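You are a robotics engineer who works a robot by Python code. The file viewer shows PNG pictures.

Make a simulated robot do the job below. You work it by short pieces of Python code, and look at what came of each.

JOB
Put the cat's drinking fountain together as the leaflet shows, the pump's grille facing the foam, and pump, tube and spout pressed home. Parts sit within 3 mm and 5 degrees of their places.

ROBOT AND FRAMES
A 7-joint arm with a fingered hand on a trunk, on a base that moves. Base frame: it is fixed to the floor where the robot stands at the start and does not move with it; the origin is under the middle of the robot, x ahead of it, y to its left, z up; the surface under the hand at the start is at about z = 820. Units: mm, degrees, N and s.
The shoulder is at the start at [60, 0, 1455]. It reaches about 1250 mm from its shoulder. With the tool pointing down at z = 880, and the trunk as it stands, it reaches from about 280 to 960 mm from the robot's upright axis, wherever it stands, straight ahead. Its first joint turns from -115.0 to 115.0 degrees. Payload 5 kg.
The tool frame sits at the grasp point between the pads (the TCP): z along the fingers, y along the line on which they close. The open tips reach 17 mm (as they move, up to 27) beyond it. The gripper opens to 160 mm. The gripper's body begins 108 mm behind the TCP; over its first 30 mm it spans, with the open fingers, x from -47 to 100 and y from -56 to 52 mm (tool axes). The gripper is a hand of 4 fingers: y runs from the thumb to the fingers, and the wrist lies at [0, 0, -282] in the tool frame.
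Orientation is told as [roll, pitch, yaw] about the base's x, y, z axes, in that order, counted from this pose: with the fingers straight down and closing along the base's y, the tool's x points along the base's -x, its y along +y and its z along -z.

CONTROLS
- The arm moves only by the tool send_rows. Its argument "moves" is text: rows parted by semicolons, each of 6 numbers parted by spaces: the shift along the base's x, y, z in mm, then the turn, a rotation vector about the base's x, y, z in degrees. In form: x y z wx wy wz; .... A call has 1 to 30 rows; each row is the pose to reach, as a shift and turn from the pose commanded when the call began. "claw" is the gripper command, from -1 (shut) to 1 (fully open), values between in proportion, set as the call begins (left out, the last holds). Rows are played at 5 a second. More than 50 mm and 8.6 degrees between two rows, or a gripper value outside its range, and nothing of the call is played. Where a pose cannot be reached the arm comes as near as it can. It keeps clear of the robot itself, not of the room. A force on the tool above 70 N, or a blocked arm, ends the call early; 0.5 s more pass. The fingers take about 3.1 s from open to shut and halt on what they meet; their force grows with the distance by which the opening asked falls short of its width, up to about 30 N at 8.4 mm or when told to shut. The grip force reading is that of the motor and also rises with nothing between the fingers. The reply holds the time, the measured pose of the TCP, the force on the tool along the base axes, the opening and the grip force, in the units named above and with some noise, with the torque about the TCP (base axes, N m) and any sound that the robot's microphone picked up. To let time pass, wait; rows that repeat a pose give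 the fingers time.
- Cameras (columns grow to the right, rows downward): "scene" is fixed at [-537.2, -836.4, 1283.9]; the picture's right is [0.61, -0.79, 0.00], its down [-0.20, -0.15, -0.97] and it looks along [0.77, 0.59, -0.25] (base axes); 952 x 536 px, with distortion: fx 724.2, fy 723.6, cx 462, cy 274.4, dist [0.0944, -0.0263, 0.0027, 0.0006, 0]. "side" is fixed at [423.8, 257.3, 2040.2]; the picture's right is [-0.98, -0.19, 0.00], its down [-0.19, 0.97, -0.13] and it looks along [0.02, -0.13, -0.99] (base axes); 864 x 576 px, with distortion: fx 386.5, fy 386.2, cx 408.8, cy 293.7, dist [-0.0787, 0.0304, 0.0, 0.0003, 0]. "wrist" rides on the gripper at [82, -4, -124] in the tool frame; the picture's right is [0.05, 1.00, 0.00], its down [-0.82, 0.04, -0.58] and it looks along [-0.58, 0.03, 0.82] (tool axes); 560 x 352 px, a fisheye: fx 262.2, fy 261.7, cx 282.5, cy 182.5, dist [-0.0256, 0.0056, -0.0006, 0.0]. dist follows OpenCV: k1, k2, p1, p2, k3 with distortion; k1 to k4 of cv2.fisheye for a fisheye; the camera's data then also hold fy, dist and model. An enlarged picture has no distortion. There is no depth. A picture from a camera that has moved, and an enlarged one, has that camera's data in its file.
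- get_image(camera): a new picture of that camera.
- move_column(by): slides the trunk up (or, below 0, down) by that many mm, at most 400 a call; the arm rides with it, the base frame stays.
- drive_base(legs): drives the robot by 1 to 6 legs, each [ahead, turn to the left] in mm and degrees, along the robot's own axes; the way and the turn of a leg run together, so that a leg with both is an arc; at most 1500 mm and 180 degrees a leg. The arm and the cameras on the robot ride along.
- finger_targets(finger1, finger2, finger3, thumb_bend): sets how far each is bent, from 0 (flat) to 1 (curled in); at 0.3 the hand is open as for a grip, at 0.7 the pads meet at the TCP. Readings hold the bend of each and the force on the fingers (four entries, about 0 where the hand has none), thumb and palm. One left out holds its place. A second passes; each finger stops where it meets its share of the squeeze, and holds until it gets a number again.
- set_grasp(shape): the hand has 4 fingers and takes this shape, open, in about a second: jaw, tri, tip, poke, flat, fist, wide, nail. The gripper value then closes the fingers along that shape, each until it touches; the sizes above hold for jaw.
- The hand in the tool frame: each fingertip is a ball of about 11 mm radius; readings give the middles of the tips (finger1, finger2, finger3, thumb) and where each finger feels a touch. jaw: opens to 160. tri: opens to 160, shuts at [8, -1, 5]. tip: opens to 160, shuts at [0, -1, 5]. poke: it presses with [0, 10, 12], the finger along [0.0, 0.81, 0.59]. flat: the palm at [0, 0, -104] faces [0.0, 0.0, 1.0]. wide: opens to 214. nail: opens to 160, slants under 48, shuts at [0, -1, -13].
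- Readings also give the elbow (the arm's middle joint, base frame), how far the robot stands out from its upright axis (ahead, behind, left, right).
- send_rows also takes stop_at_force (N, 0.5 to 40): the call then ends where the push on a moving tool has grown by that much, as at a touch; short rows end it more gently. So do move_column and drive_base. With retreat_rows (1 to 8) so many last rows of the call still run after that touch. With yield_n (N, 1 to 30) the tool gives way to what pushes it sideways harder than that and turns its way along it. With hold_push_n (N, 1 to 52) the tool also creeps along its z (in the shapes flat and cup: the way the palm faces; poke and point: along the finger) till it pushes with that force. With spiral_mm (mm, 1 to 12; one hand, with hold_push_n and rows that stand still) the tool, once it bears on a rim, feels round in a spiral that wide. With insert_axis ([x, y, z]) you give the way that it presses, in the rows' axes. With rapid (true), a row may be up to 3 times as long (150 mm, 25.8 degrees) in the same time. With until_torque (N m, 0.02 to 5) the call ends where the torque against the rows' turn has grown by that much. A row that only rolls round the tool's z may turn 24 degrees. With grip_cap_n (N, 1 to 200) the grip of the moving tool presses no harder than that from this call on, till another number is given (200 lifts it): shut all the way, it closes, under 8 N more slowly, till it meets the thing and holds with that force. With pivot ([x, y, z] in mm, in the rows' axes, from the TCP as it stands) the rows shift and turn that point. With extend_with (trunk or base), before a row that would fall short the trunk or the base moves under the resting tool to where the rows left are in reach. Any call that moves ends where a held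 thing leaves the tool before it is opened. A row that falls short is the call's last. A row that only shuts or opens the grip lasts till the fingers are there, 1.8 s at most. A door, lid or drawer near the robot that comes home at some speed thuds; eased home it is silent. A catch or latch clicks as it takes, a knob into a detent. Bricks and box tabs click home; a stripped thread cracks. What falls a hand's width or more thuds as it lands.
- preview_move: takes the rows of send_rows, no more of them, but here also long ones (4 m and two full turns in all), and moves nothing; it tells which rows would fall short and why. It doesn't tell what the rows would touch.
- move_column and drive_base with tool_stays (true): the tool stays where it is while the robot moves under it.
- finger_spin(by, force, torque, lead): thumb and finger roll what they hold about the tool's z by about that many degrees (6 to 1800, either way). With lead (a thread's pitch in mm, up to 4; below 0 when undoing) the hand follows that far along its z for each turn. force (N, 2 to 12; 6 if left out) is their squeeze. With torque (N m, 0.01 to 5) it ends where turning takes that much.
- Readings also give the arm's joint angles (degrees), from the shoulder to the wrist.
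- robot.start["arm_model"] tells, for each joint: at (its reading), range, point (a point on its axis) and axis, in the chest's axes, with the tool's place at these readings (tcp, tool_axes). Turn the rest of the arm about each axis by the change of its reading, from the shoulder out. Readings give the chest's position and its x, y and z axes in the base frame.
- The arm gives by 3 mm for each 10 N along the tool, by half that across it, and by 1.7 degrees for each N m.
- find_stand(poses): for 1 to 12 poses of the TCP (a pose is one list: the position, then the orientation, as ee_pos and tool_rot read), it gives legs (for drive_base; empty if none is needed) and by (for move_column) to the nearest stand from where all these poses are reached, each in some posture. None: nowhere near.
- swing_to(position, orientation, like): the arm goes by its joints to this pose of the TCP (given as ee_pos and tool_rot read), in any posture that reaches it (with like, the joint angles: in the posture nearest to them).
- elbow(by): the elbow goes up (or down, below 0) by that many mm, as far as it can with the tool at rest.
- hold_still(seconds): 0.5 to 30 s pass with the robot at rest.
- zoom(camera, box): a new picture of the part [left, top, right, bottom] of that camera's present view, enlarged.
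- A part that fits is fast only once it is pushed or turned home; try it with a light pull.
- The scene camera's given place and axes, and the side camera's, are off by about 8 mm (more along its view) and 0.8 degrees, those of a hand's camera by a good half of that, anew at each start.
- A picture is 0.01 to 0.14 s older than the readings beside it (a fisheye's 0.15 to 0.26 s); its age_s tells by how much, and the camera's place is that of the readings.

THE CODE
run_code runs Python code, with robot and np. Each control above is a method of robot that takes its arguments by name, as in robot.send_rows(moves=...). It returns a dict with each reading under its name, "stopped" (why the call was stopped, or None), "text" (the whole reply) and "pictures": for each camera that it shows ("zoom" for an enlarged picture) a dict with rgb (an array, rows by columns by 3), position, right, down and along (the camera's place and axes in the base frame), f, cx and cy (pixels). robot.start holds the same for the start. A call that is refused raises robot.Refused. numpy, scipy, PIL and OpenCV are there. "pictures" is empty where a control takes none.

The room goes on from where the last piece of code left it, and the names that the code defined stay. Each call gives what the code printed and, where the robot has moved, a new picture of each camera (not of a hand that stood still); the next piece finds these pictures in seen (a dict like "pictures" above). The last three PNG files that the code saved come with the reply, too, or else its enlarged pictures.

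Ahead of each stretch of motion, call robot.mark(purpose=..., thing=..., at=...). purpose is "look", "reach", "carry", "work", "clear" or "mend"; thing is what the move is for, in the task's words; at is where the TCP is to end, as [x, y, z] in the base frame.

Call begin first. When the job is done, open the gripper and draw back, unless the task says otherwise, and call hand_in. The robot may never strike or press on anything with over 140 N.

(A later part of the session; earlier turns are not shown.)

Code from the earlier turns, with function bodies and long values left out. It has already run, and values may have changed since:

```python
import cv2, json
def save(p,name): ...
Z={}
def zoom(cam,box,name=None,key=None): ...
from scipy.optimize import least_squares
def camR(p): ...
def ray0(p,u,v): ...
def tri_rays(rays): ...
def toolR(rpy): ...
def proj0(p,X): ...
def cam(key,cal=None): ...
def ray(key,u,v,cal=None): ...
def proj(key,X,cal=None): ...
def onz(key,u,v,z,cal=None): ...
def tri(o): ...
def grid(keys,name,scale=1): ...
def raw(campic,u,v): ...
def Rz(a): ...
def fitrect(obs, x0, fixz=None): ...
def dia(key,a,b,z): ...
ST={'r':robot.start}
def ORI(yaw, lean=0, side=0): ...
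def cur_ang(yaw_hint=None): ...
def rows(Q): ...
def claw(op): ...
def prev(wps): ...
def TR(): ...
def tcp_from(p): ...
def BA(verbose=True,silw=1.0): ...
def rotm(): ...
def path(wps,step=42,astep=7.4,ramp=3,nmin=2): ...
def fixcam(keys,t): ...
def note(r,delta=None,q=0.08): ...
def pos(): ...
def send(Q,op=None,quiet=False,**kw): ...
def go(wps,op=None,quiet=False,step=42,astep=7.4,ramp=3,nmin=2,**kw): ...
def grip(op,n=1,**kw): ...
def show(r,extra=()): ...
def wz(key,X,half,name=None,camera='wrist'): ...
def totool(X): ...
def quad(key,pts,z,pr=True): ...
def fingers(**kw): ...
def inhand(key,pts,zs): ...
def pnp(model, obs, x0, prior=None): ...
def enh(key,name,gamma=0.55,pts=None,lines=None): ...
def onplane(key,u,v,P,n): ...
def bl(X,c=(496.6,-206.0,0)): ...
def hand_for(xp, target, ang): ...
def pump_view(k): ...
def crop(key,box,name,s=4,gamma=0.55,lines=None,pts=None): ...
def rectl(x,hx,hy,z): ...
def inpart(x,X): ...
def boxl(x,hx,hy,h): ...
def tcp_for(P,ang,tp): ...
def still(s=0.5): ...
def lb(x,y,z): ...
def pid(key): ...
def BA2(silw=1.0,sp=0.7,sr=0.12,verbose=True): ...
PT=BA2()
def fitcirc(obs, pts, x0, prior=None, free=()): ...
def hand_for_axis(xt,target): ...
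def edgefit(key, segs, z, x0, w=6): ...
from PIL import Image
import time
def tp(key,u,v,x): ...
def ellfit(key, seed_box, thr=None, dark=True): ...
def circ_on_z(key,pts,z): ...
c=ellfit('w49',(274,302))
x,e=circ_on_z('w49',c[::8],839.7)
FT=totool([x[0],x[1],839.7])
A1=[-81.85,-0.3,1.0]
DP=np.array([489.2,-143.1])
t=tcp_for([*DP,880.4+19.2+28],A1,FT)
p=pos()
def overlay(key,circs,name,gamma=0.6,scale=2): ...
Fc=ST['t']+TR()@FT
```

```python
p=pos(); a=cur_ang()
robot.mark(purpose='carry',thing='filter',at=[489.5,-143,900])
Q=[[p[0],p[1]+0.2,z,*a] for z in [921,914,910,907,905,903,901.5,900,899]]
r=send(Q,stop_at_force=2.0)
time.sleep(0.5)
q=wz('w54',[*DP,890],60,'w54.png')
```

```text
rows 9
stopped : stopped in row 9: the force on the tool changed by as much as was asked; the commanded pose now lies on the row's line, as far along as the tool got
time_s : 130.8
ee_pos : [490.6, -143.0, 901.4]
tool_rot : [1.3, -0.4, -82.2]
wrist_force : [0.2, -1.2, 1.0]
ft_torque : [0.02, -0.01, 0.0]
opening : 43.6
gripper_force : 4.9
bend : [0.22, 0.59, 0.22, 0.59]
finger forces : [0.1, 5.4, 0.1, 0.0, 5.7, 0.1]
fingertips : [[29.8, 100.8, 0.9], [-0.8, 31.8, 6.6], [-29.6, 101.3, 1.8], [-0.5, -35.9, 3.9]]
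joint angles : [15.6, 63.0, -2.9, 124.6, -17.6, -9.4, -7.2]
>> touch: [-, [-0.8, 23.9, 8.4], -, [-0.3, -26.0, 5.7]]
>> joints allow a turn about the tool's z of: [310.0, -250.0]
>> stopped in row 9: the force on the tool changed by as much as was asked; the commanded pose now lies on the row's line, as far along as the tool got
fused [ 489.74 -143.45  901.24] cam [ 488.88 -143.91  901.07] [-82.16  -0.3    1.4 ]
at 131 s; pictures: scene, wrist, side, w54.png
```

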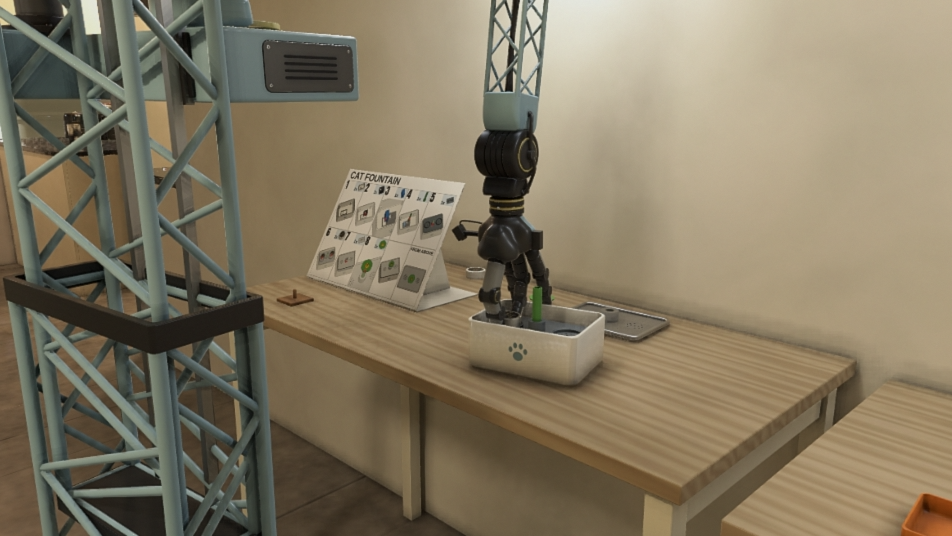

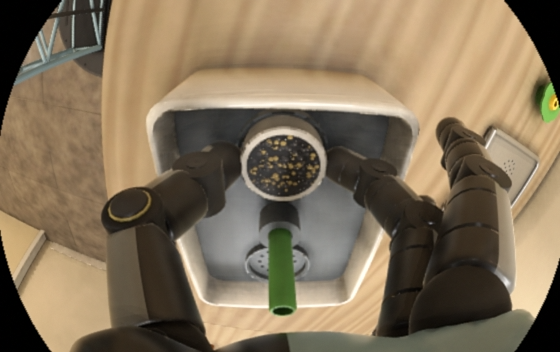

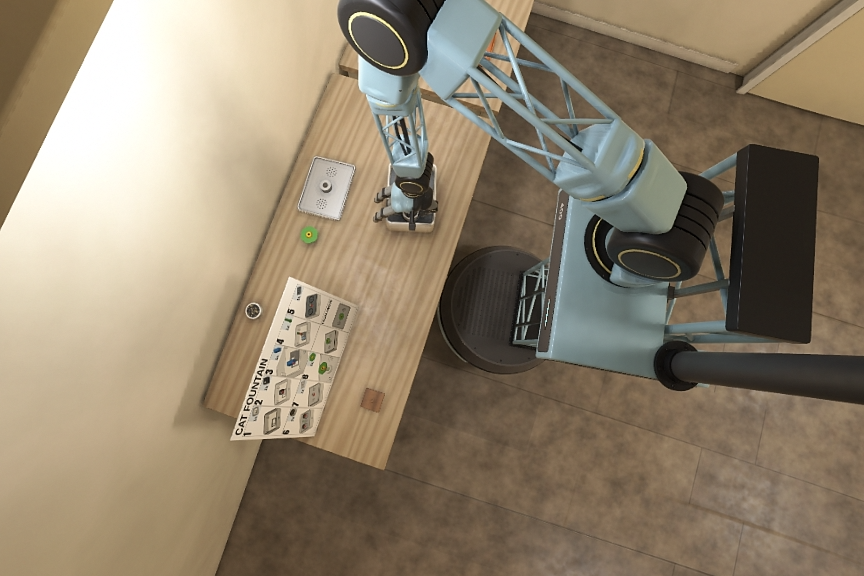

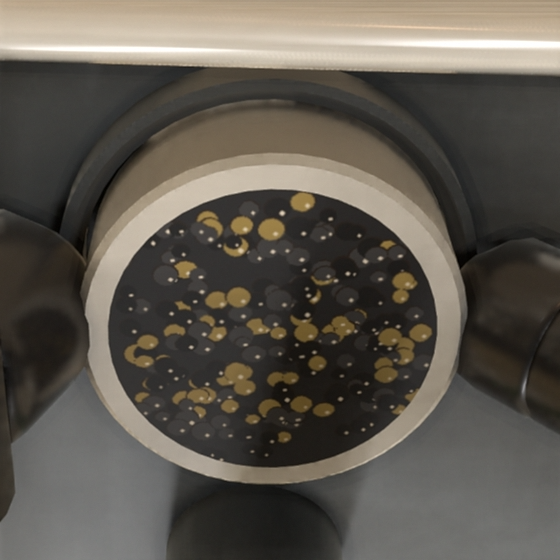

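```python
q=wz('s54',[915,243,830],45,'s54.png',camera='side')
q=wz('c54',[915,243,850],45,'c54.png',camera='scene')
print(proj('s54',PT['f2']),proj('c54',PT['f2']))
p=pos(); a=cur_ang()
F2=np.array([915.2,242.9]); A2=[-7.3,-6,1.0]
W=[[p[0],p[1],945,*a],[540,-135,1000,-75,-0.5,1],[720,-70,985,-42,-3,1],[855,20,955,-14,-6,1],[895,130,925,*A2],[912,232,893,*A2],[913.5,243.5,875,*A2]]
Q=path(W,step=44); print(len(Q)); print(Q.round(0))
pv=robot.preview_move(moves=rows(np.r_[Q,[[915,243,840,*A2]]])); print(pv['text'])
```

```text
[437.08 284.77] [480.02 294.07]
20
[[ 490. -143.  915.  -82.   -0.    1.]
 [ 490. -143.  944.  -82.   -0.    1.]
 [ 508. -141.  981.  -80.   -0.    1.]
 [ 543. -134. 1000.  -74.   -1.    1.]
 [ 584. -123.  998.  -68.   -1.    1.]
 [ 624. -110.  996.  -60.   -1.    1.]
 [ 661.  -96.  992.  -53.   -2.    1.]
 [ 698.  -80.  988.  -46.   -3.    1.]
 [ 734.  -63.  983.  -39.   -3.    1.]
 [ 768.  -46.  978.  -32.   -4.    1.]
 [ 801.  -27.  971.  -25.   -5.    1.]
 [ 834.   -3.  963.  -18.   -6.    1.]
 [ 860.   28.  953.  -13.   -6.    1.]
 [ 877.   66.  942.  -10.   -6.    1.]
 [ 889.  105.  932.   -8.   -6.    1.]
 [ 898.  145.  921.   -7.   -6.    1.]
 [ 905.  185.  912.   -7.   -6.    1.]
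 [ 910.  219.  900.   -7.   -6.    1.]
 [ 913.  238.  886.   -7.   -6.    1.]
 [ 913.  244.  875.   -7.   -6.    1.]]
every row is in reach
fingertips at the last pose, as now bent (base frame): [[898.0, 348.0, 837.0], [920.0, 276.0, 833.0], [958.0, 340.0, 843.0], [911.0, 208.0, 835.0]]
at 131 s; pictures: scene, wrist, side, s54.png, c54.png
```

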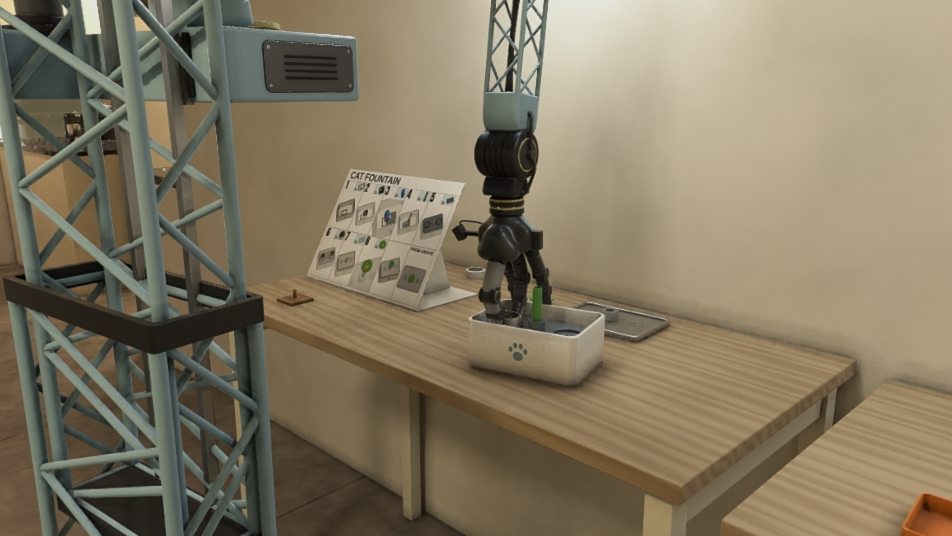

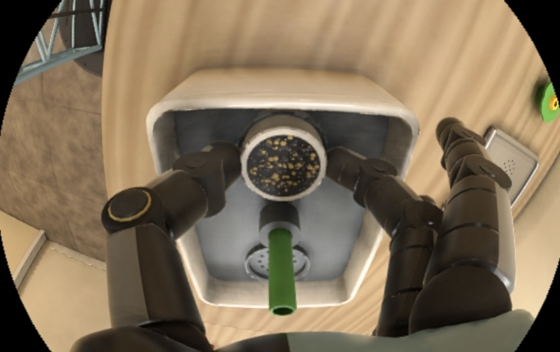

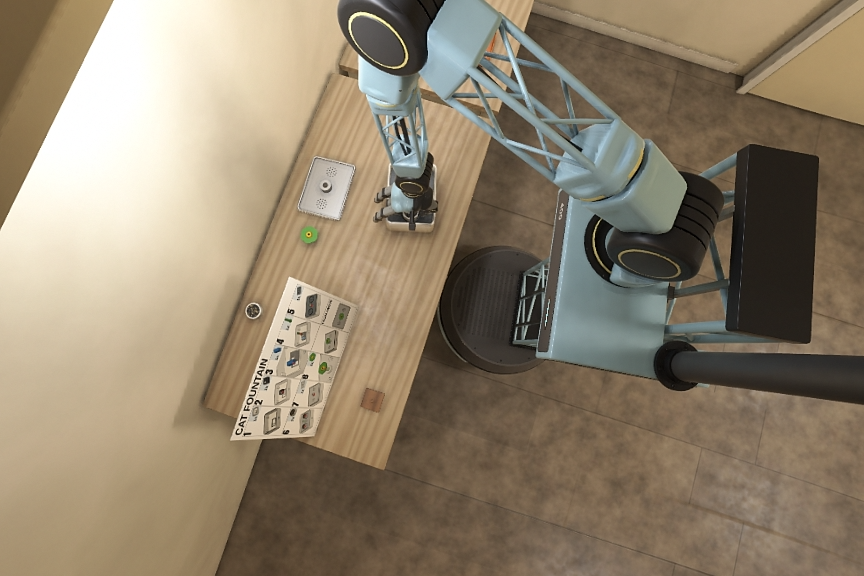

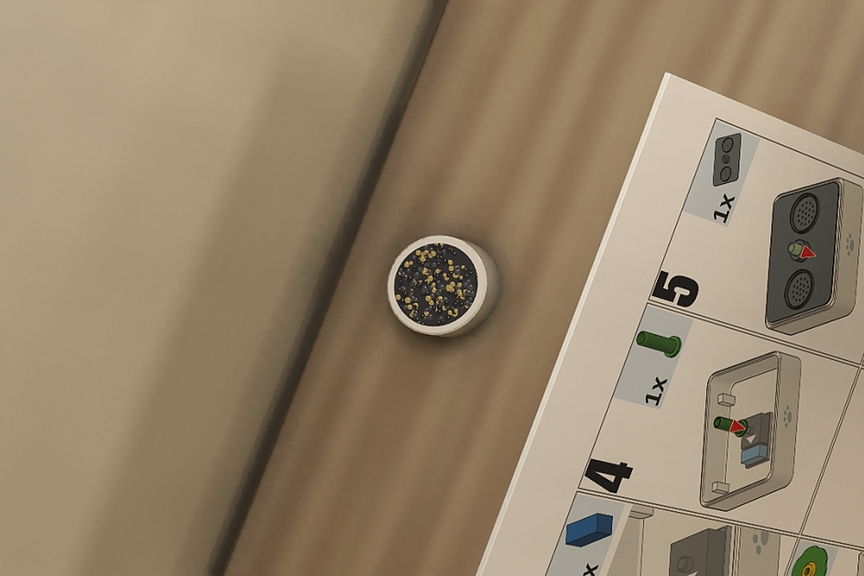

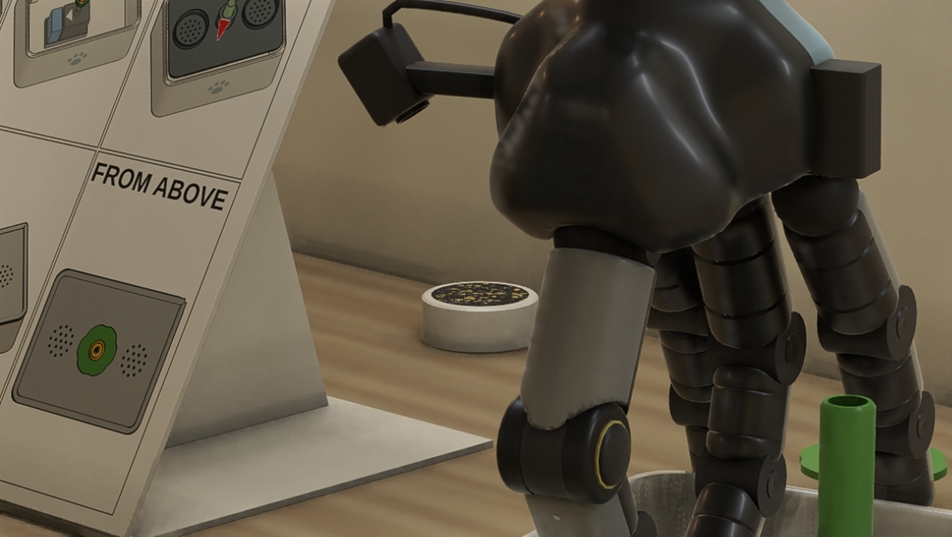

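```python
robot.mark(purpose='clear',thing='filter',at=[round(p[0]),round(p[1]),945])
Q0=[[*p,*a]]*2+[[p[0],p[1],p[2]+6,*a],[p[0],p[1],p[2]+20,*a]]
r=send(Q0,op=62)
time.sleep(0.4)
q=wz('w55',[*DP,890],60,'w55.png')
overlay('w55',[([*DP,887.4],29,(255,255,0)),([*DP,899.6],21.18,(0,255,255))],'o55.png',scale=1)
```

```text
rows 4
stopped : None
time_s : 133.2
ee_pos : [489.1, -141.4, 920.8]
tool_rot : [1.3, -0.4, -82.2]
wrist_force : [-0.3, -1.1, 0.3]
ft_torque : [0.0, 0.01, 0.04]
opening : 61.6
gripper_force : 0.1
bend : [0.02, 0.55, 0.01, 0.54]
finger forces : [0.1, 0.0, 0.0, 0.0, 0.0, 0.0]
fingertips : [[29.7, 124.1, -14.7], [0.0, 41.0, 6.9], [-30.4, 125.2, -15.6], [0.5, -43.7, 4.2]]
joint angles : [15.8, 60.5, -2.7, 126.1, -17.8, -8.4, -7.3]
>> joints allow a turn about the tool's z of: [310.0, -250.0]
fused [ 489.66 -142.62  920.74] cam [ 490.06 -142.31  919.77] [-82.14  -0.36   1.46]
at 133 s; pictures: scene, wrist, side, w55.png, o55.png
```

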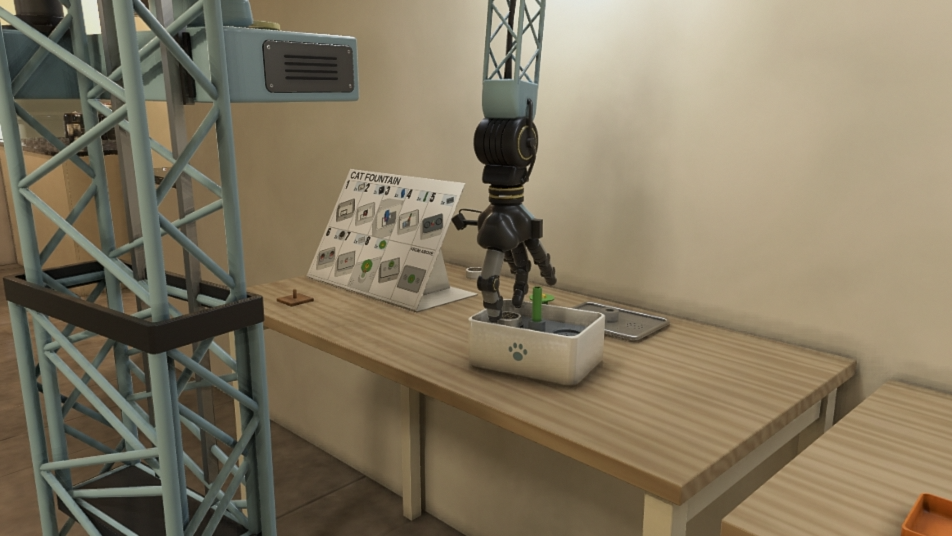

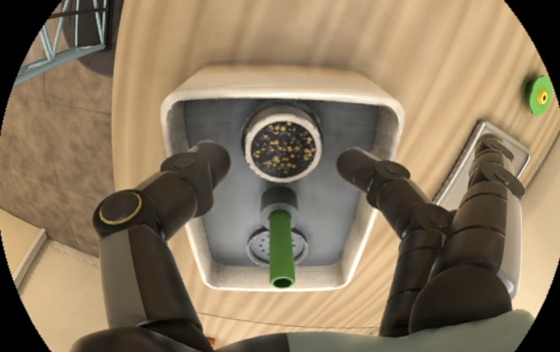

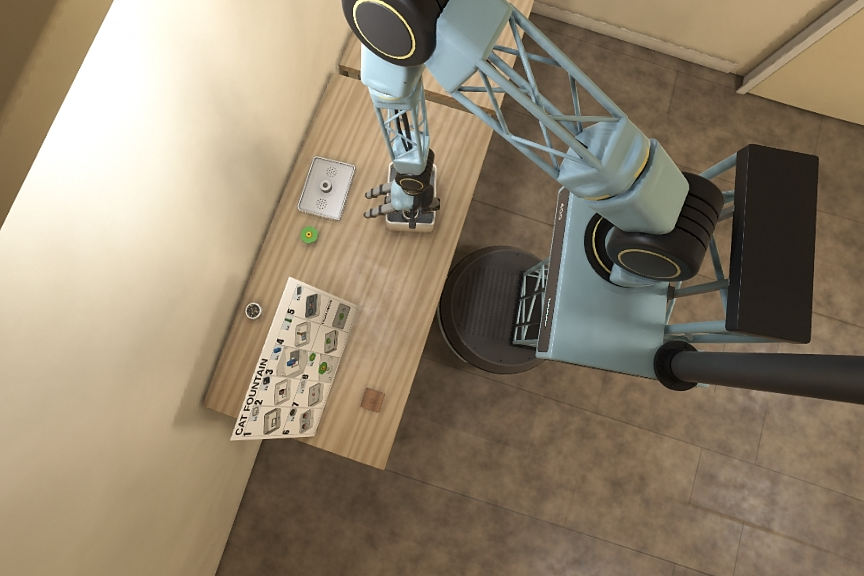

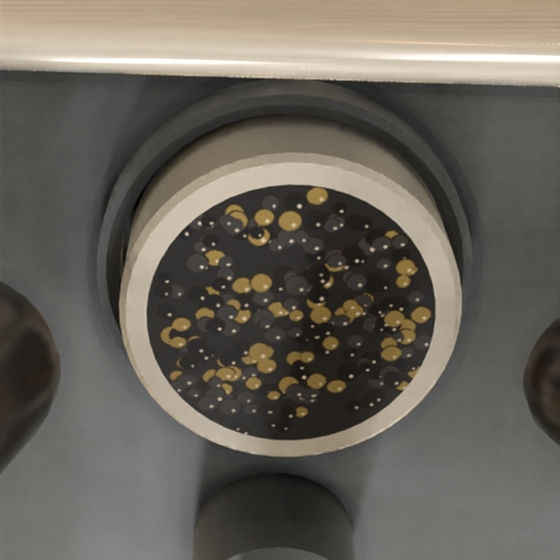

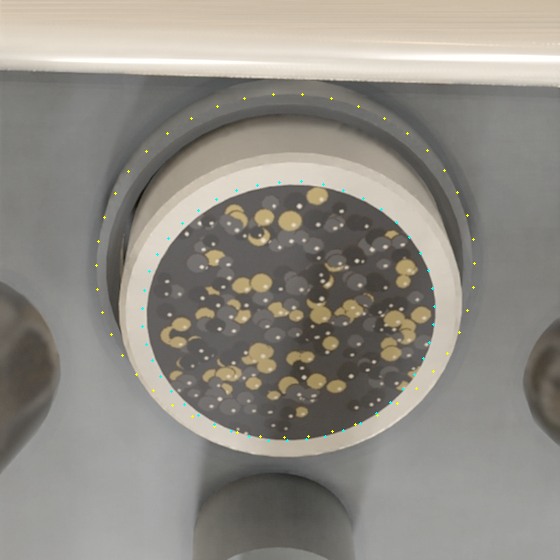

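```python
p=pos(); a=cur_ang()
robot.mark(purpose='reach',thing='filter',at=[915,243,840])
W=[[p[0],p[1],955,*a],[540,-135,1000,-75,-0.5,1],[720,-70,985,-42,-3,1],[850,15,955,-14,-6,1],[877,66,942,-9,-6,1]]
r=go(W,op=67,step=44)
time.sleep(0.5)
q=wz('w56',PT['f2'],60,'w56.png')
q=wz('w57',PT['spout'],40,'w57.png')
q=wz('c56',[850,150,1050],90,'c56.png',camera='scene')
print(r.get('elbow'))
```

```text
rows 15
stopped : None
time_s : 136.6
ee_pos : [876.5, 66.4, 942.0]
tool_rot : [0.7, -5.8, -9.2]
wrist_force : [-0.2, 0.5, 0.4]
ft_torque : [-0.02, 0.03, 0.0]
opening : 66.2
gripper_force : 0.1
bend : [0.01, 0.53, 0.01, 0.53]
finger forces : [0.1, 0.0, 0.1, 0.0, 0.1, 0.0]
fingertips : [[29.7, 124.1, -14.7], [-0.4, 43.7, 7.8], [-30.4, 125.2, -15.6], [0.2, -46.2, 3.3]]
joint angles : [7.8, 74.0, 21.7, 72.7, -38.8, 34.5, -51.0]
>> joints allow a turn about the tool's z of: [280.0, -130.0]
fused [876.73  66.   942.03] cam [876.58  65.61 942.09] [-9.25 -5.61  0.64]
[548.0, -52.5, 1553.5]
at 137 s; pictures: scene, wrist, side, w56.png, w57.png, c56.png
```

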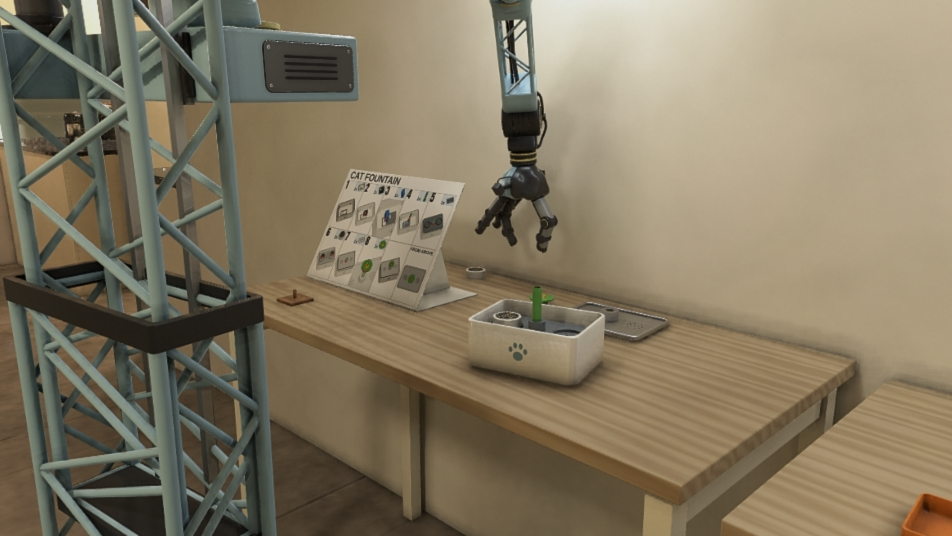

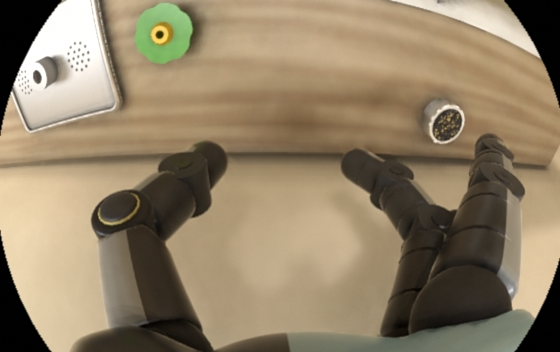

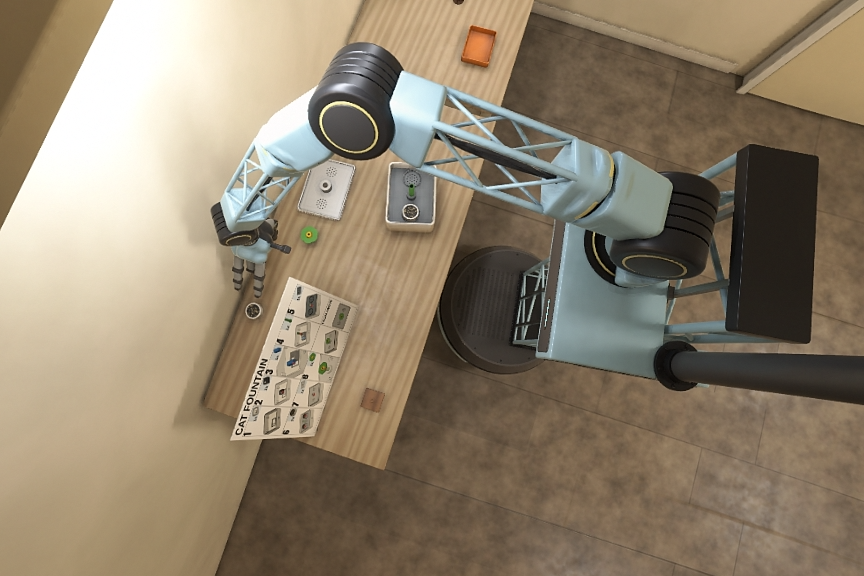

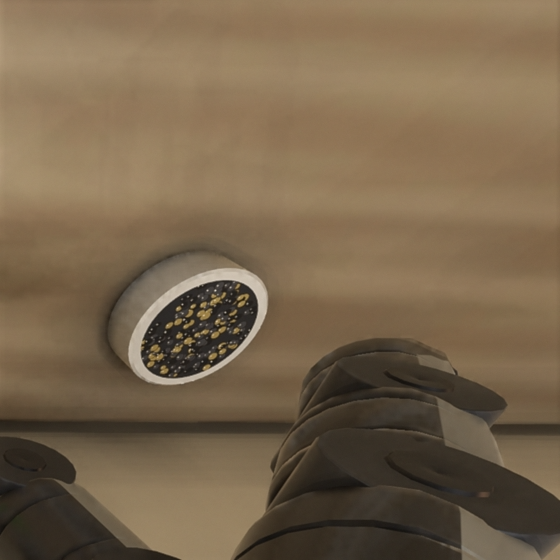

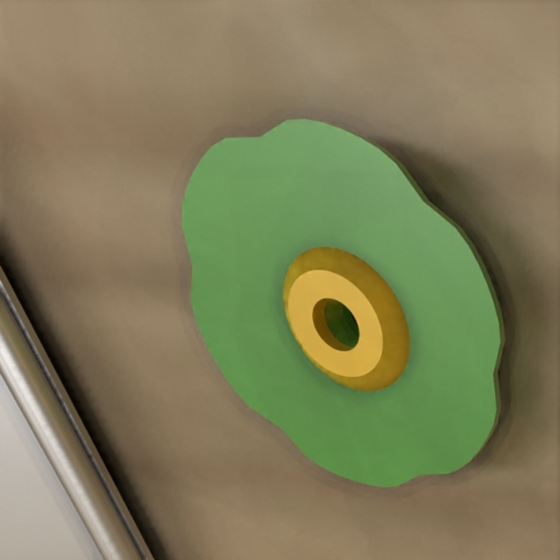

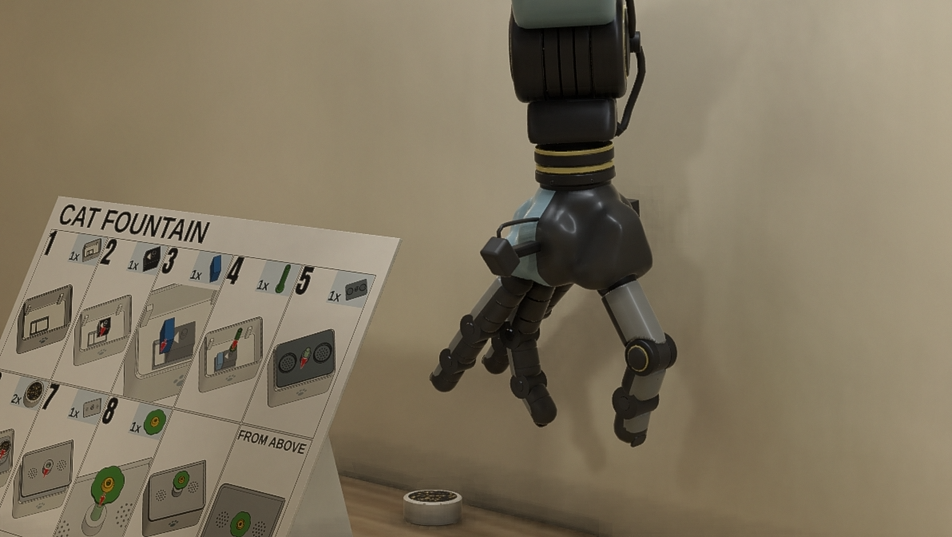

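```python
q=wz('w58',PT['lid_boss'],85,'w58.png')
c=ellfit('w56',(195,328)); x,e=circ_on_z('w56',c[::5],839.7); print(len(c),x,e)
for u_ in (20,150,260,520): print(onz('w56',u_,421,820.5).round(1))
F2=(np.array([915.2,242.9])+x[:2])/2; print(F2)
t=tcp_for([*F2,839.7],A2,[0,-0.8,1]); print(t)
robot.mark(purpose='reach',thing='filter',at=[915,243,840])
r=go([[895,140,922,*A2],[910,228,893,*A2],[t[0]-1.5,t[1],872,*A2]],step=36)
time.sleep(0.5)
q=wz('w59',[*F2,835],70,'w59.png')
c=ellfit('w59',tuple(float(v) for v in proj('w59',[*F2,839.7])[:2])); x,e=circ_on_z('w59',c[::5],839.7); print(len(c),x,e)
```

```text
301 [915.33 242.54  21.04] 0.12012534534472301
[964.8 190.  820.5]
[972.3 252.1 820.5]
[978.8 305.  820.5]
[994.2 431.1 820.5]
[915.27 242.72]
[915.26 243.51 840.71  -7.3   -6.     1.  ]
rows 8
stopped : None
time_s : 138.7
ee_pos : [914.6, 244.0, 873.4]
tool_rot : [1.1, -6.0, -7.2]
wrist_force : [-0.1, 0.4, -0.1]
ft_torque : [-0.01, -0.03, 0.0]
opening : 66.2
gripper_force : 0.1
bend : [0.01, 0.53, 0.01, 0.53]
finger forces : [0.1, 0.1, 0.1, 0.0, 0.2, 0.1]
fingertips : [[29.7, 124.1, -14.7], [-0.4, 43.7, 7.8], [-30.4, 125.2, -15.6], [0.2, -46.2, 3.3]]
joint angles : [-6.6, 88.5, 24.2, 48.1, -37.3, 43.4, -49.4]
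>> joints allow a turn about the tool's z of: [250.0, -130.0]
fused [914.09 243.51 872.74] cam [914.21 243.04 873.47] [-7.05 -5.88  1.01]
Traceback (most recent call last):
  File "code104", line 10, in <module>
    c=ellfit('w59',tuple(float(v) for v in proj('w59',[*F2,839.7])[:2])); x,e=circ_on_z('w59',c[::5],839.7); print(len(c),x,e)
  File "code98", line 9, in ellfit
    return best[:,0,:].astype(float)
           ~~~~^^^^^^^
TypeError: 'NoneType' object is not subscriptable
at 139 s; pictures: scene, wrist, side, w58.png, w59.png
```

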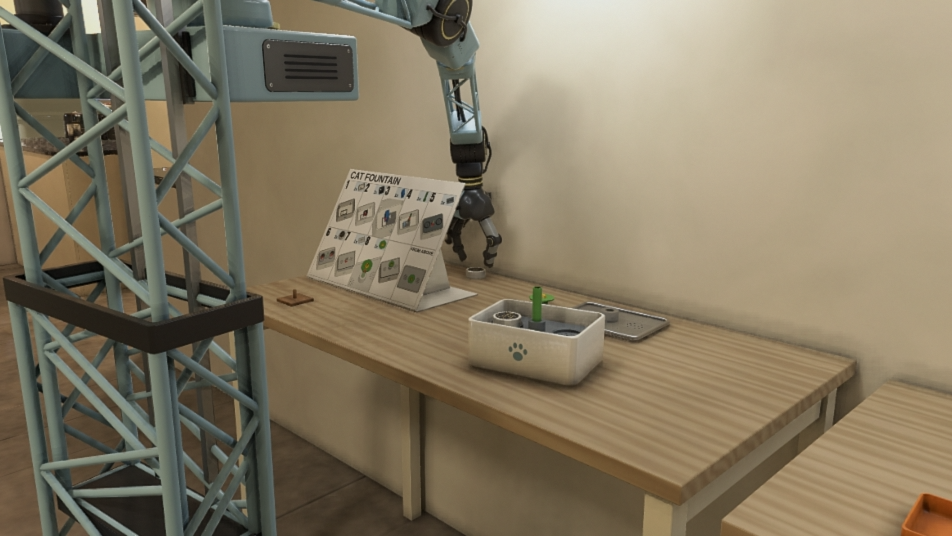

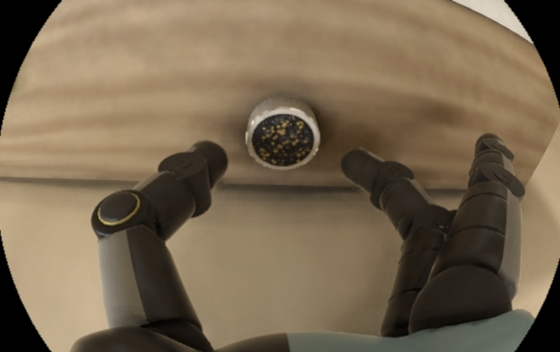

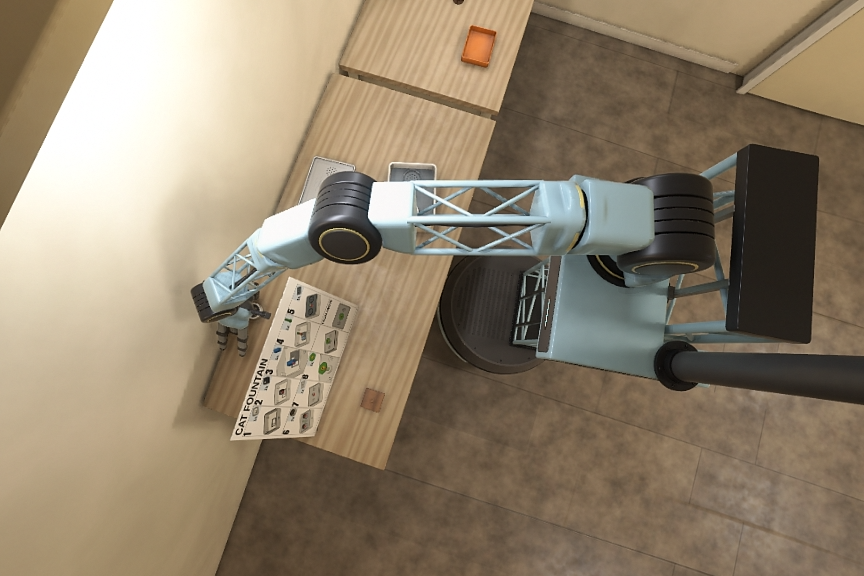

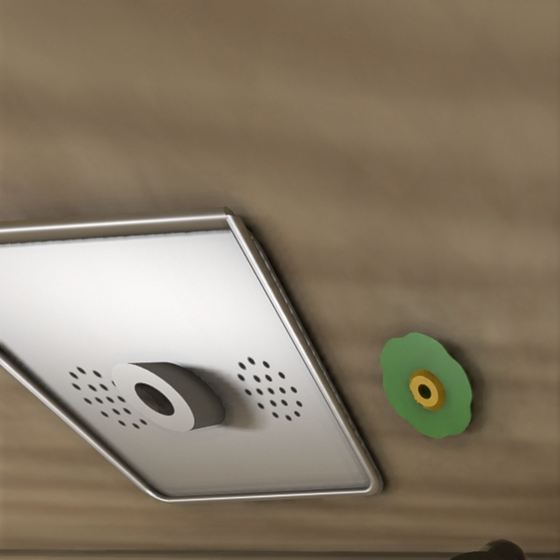

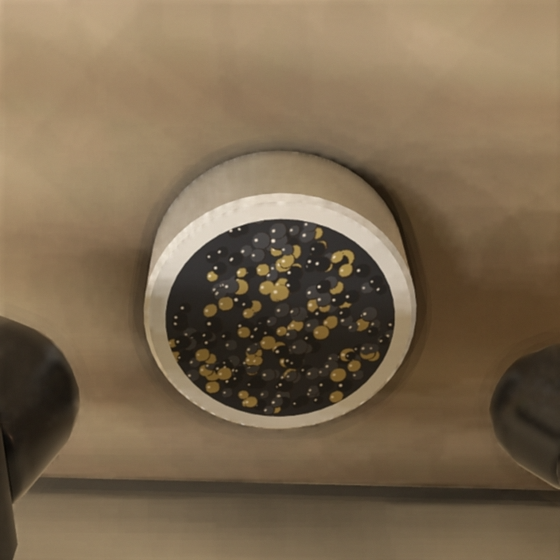

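```python
x,e=circ_on_z('w59',[(165.5,315),(395,318),(281,219),(281,415.5),(200,246),(362,247),(200,387),(360,388)],839.7); print(x,e)
F2=x[:2].copy()
t=tcp_for([*F2,839.7],A2,[0.5,-0.8,0.9]); print(t)
r=go([t],step=14,stop_at_force=2.5)
time.sleep(0.5)
q=wz('w60',[*F2,835],80,'w60.png')
```

```text
[916.87 243.06  21.13] 0.12803447995785808
[917.37 243.78 840.66  -7.3   -6.     1.  ]
rows 5
stopped : None
time_s : 140.6
ee_pos : [917.6, 244.7, 840.2]
tool_rot : [0.9, -6.5, -7.2]
wrist_force : [-0.1, -1.0, -1.4]
ft_torque : [0.0, 0.01, 0.0]
opening : 66.2
gripper_force : 0.1
bend : [0.01, 0.53, 0.01, 0.53]
finger forces : [0.0, 0.1, 0.1, 0.1, 0.0, 0.0]
fingertips : [[29.7, 124.1, -14.7], [-0.4, 43.7, 7.8], [-30.4, 125.2, -15.6], [0.2, -46.2, 3.3]]
joint angles : [-7.5, 92.4, 24.0, 43.4, -37.2, 43.1, -50.4]
>> joints allow a turn about the tool's z of: [250.0, -130.0]
fused [917.63 244.1  840.42] cam [918.49 244.46 839.88] [-7.14 -6.42  1.02]
at 141 s; pictures: scene, wrist, side, w60.png
```

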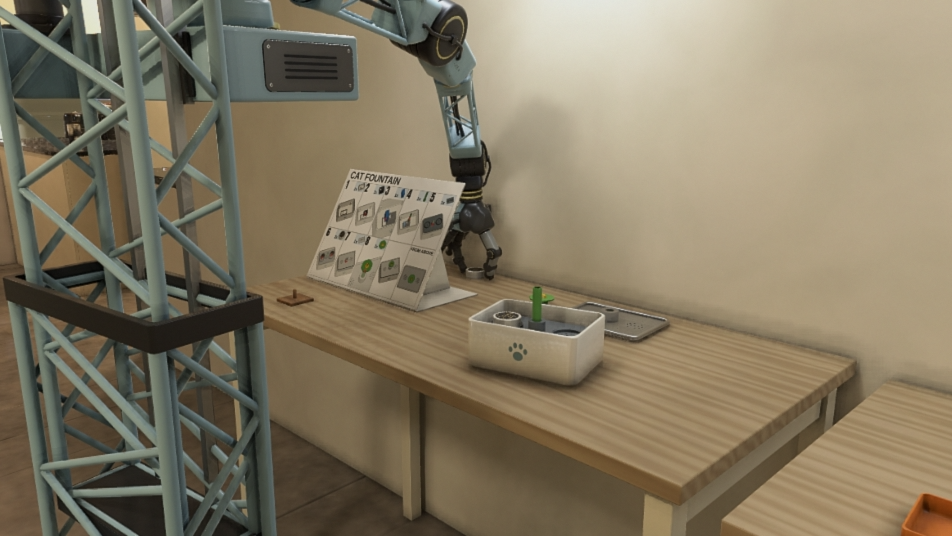

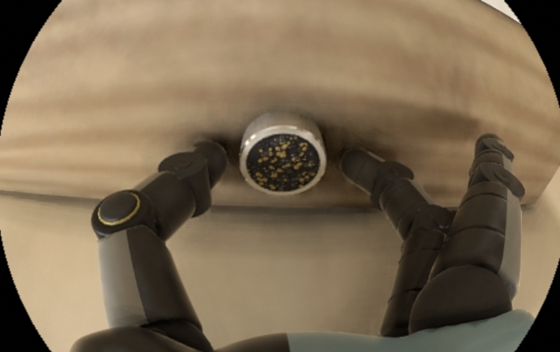

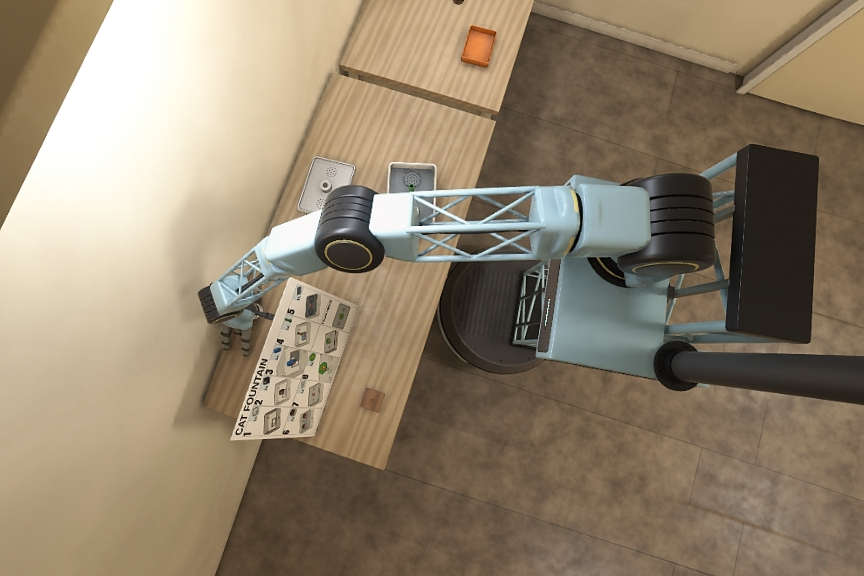

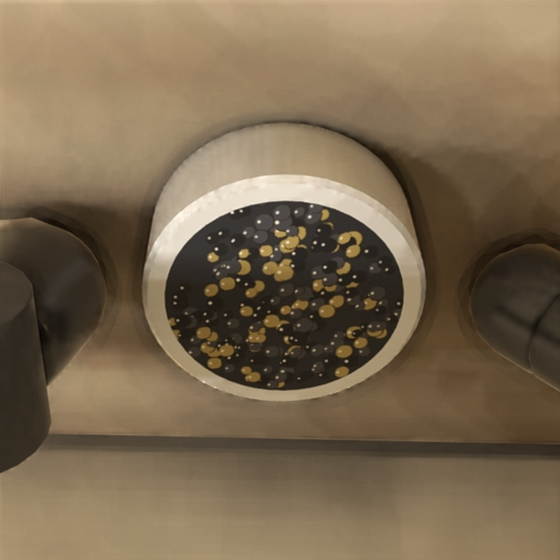

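```python
def darkfit(key,C0,z,R0=21.15):
    # edge of the dark granule face, searched radially from outside
    from scipy.ndimage import map_coordinates
    g=cv2.GaussianBlur(Z[key]['rgb'].astype(np.float32).min(2),(0,0),0.7); pts=[]
    for a_ in np.radians(np.arange(0,360,6)):
        d=np.array([np.cos(a_),np.sin(a_),0]); rr=np.arange(R0-2,R0+2.6,0.05)
        u0=np.array(proj(key,np.r_[C0,z]+d*rr[0]))[:2]; u1=np.array(proj(key,np.r_[C0,z]+d*rr[-1]))[:2]
        uv=u0+(u1-u0)*np.linspace(0,1,len(rr))[:,None]
        if uv.min()<1 or uv.max()>g.shape[0]-2: continue
        pr=map_coordinates(g,[uv[:,1],uv[:,0]],order=1); i=np.gradient(pr).argmax(); pts.append(uv[i])
    return circ_on_z(key,pts,z)
x,e=darkfit('w60',F2,839.7); print(x,e, totool([x[0],x[1],839.7]), totool([x[0],x[1],835]))
p=pos(); a=cur_ang(); d=totool([x[0],x[1],835])[0]; sh=TR()[:,0]*d; print(sh)
if abs(d)<1.6:
    Q=[[p[0]+sh[0],p[1]+sh[1],p[2]+0.1,*a]]*3
    r=send(Q,op=0,grip_cap_n=5)
    time.sleep(0.5)
    q=wz('w61',[*F2,835],80,'w61.png')
    x,e=darkfit('w61',x[:2],839.7); FT=totool([x[0],x[1],839.7]); print(x,e,FT)
```

```text
[915.85 243.25  20.91] 0.08889478112149357 [ 1.73 -1.07  0.51] [ 2.26 -1.15  5.18]
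[-2.23  0.28 -0.25]
at 141 s; pictures: none, as the robot has not moved
```

```python
print(darkfit('w49',np.array([488.58,279.11]),839.7), darkfit('w48',np.array([488.2,279.3]),839.7), darkfit('w59',F2,839.7), darkfit('w55',DP,899.6))
for z in (838,838.5,839,839.7):
    x,e=darkfit('w60',np.array([916,243.2]),z); print(z,x,totool([x[0],x[1],z]),totool([x[0],x[1],z-4.5]))
q=wz('c60',[916,243,835],14,'c60.png',camera='scene')
```

```text
(array([488.59, 279.07,  21.08]), np.float64(0.24320672655576103)) (array([488.35, 279.65,  20.99]), np.float64(0.2508961646997538)) (array([916.95, 242.92,  21.13]), np.float64(0.24410475516216645)) (array([ 489.6 , -143.18,   20.9 ]), np.float64(0.03598617605386899))
838 [917.16 243.18  21.22] [ 0.62 -1.01  2.35] [ 1.12 -1.09  6.82]
838.5 [916.77 243.22  21.12] [ 0.96 -1.01  1.8 ] [ 1.46 -1.09  6.28]
839 [916.4  243.23  21.04] [ 1.27 -1.03  1.27] [ 1.77 -1.11  5.74]
839.7 [915.85 243.25  20.91] [ 1.73 -1.07  0.51] [ 2.23 -1.15  4.98]
at 141 s; pictures: c60.png
```

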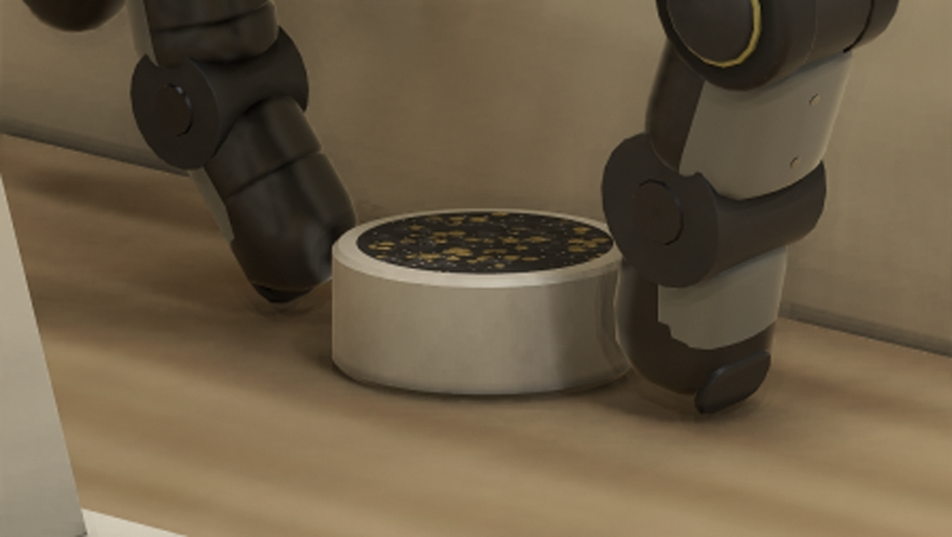

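```python
p=pos(); a=cur_ang(); sh=TR()[:,0]*1.8
Q=[[p[0]+sh[0],p[1]+sh[1],p[2]-0.1,*a]]*3
r=send(Q,op=0,grip_cap_n=5)
time.sleep(0.5)
q=wz('w61',[*F2,835],80,'w61.png')
for z in (839.2,839.7):
    x,e=darkfit('w61',np.array([916,243.2]),z); FT=totool([x[0],x[1],z]); print(x,e,FT)
```

```text
rows 3
stopped : None
time_s : 141.6
ee_pos : [916.4, 244.6, 840.9]
tool_rot : [0.8, -6.5, -7.2]
wrist_force : [0.3, -0.4, 1.5]
ft_torque : [-0.01, 0.02, 0.01]
opening : 43.0
gripper_force : 5.2
bend : [0.01, 0.59, 0.01, 0.59]
finger forces : [0.0, 2.0, 0.1, 0.0, 3.4, 0.0]
fingertips : [[29.7, 124.1, -14.7], [-0.1, 33.0, 6.4], [-30.4, 125.2, -15.6], [0.1, -36.2, 4.3]]
joint angles : [-7.5, 92.1, 23.8, 44.3, -37.3, 42.7, -50.0]
>> mean force: [-0.01, -0.69, 0.91]
>> touch: [-, [-0.3, 23.2, 6.8], -, [1.9, -30.2, 8.8]]
>> joints allow a turn about the tool's z of: [250.0, -130.0]
fused [916.04 244.43 840.52] cam [916.47 244.77 841.05] [-7.01 -6.47  0.97]
[917.46 243.55  21.13] 0.054827065178791184 [-1.36 -0.73  1.47]
[917.06 243.57  21.06] 0.06305127332709022 [-1.02 -0.74  0.93]
at 142 s; pictures: scene, wrist, side, w61.png
```

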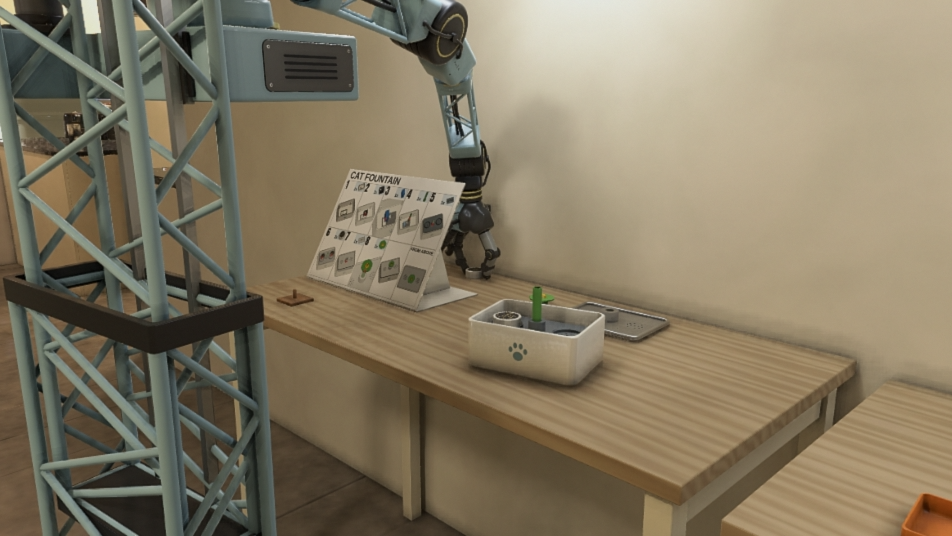

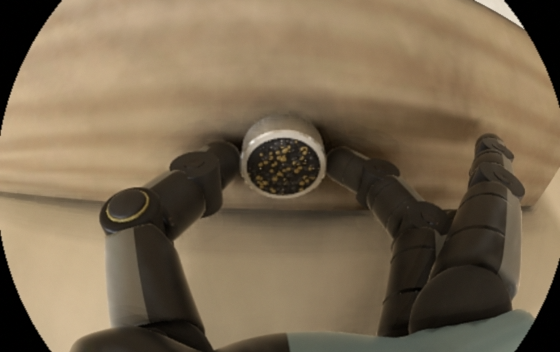

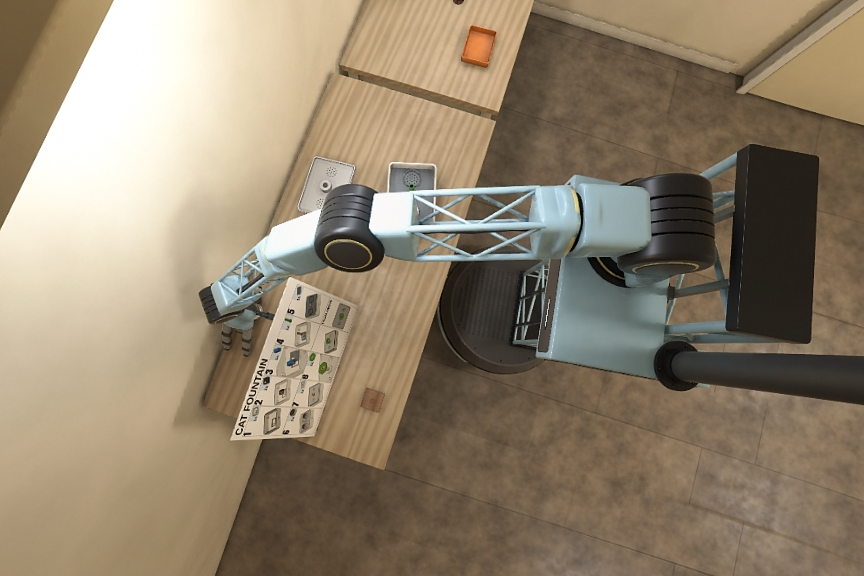

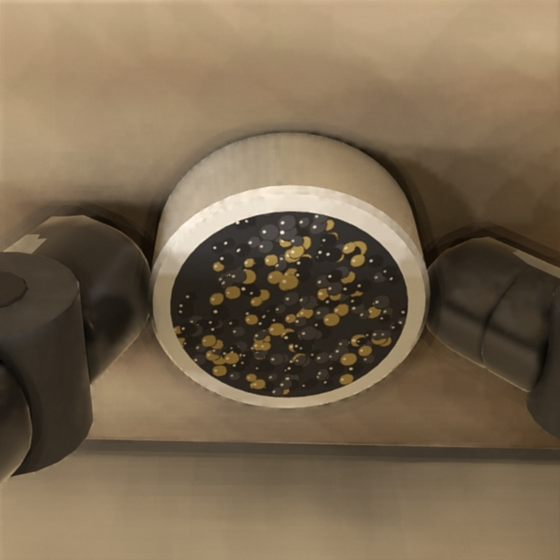

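```python
p=pos(); a=cur_ang()
robot.mark(purpose='carry',thing='filter',at=[506,-256,900])
r=send([[p[0],p[1],p[2]+dz,*a] for dz in (1,2.5,6,12)])
time.sleep(0.5)
q=wz('w62',ST['t']+[0,0,-5],80,'w62.png')
z=ST['t'][2]-1.0
x,e=darkfit('w62',ST['t'][:2]+[1,-0.8],z); FT=totool([x[0],x[1],z]); print(x,e,FT)
overlay('w62',[([x[0],x[1],z],21.05,(0,255,255)),([x[0],x[1],z-18.2],25.25,(255,0,0))],'o62.png',scale=1)
```

```text
rows 4
stopped : None
time_s : 143.0
ee_pos : [915.8, 244.4, 851.9]
tool_rot : [0.9, -6.6, -7.2]
wrist_force : [0.0, 0.1, -0.9]
ft_torque : [-0.01, -0.02, -0.05]
opening : 43.8
gripper_force : 4.7
bend : [0.22, 0.59, 0.21, 0.58]
finger forces : [0.0, 4.9, 0.1, 0.0, 4.8, 0.0]
fingertips : [[30.1, 101.4, 1.8], [-0.3, 32.0, 6.1], [-30.1, 102.1, 0.8], [0.3, -36.0, 4.7]]
joint angles : [-7.2, 90.7, 23.7, 45.8, -37.2, 42.5, -49.7]
>> touch: [-, [-0.3, 24.2, 5.7], -, [0.0, -25.0, 3.3]]
>> joints allow a turn about the tool's z of: [250.0, -130.0]
fused [916.06 244.47 852.4 ] cam [916.44 244.75 852.31] [-7.12 -6.5   1.  ]
[917.47 243.6   21.15] 0.248850879120512 [-1.38 -0.71  1.15]
at 143 s; pictures: scene, wrist, side, w62.png, o62.png
```

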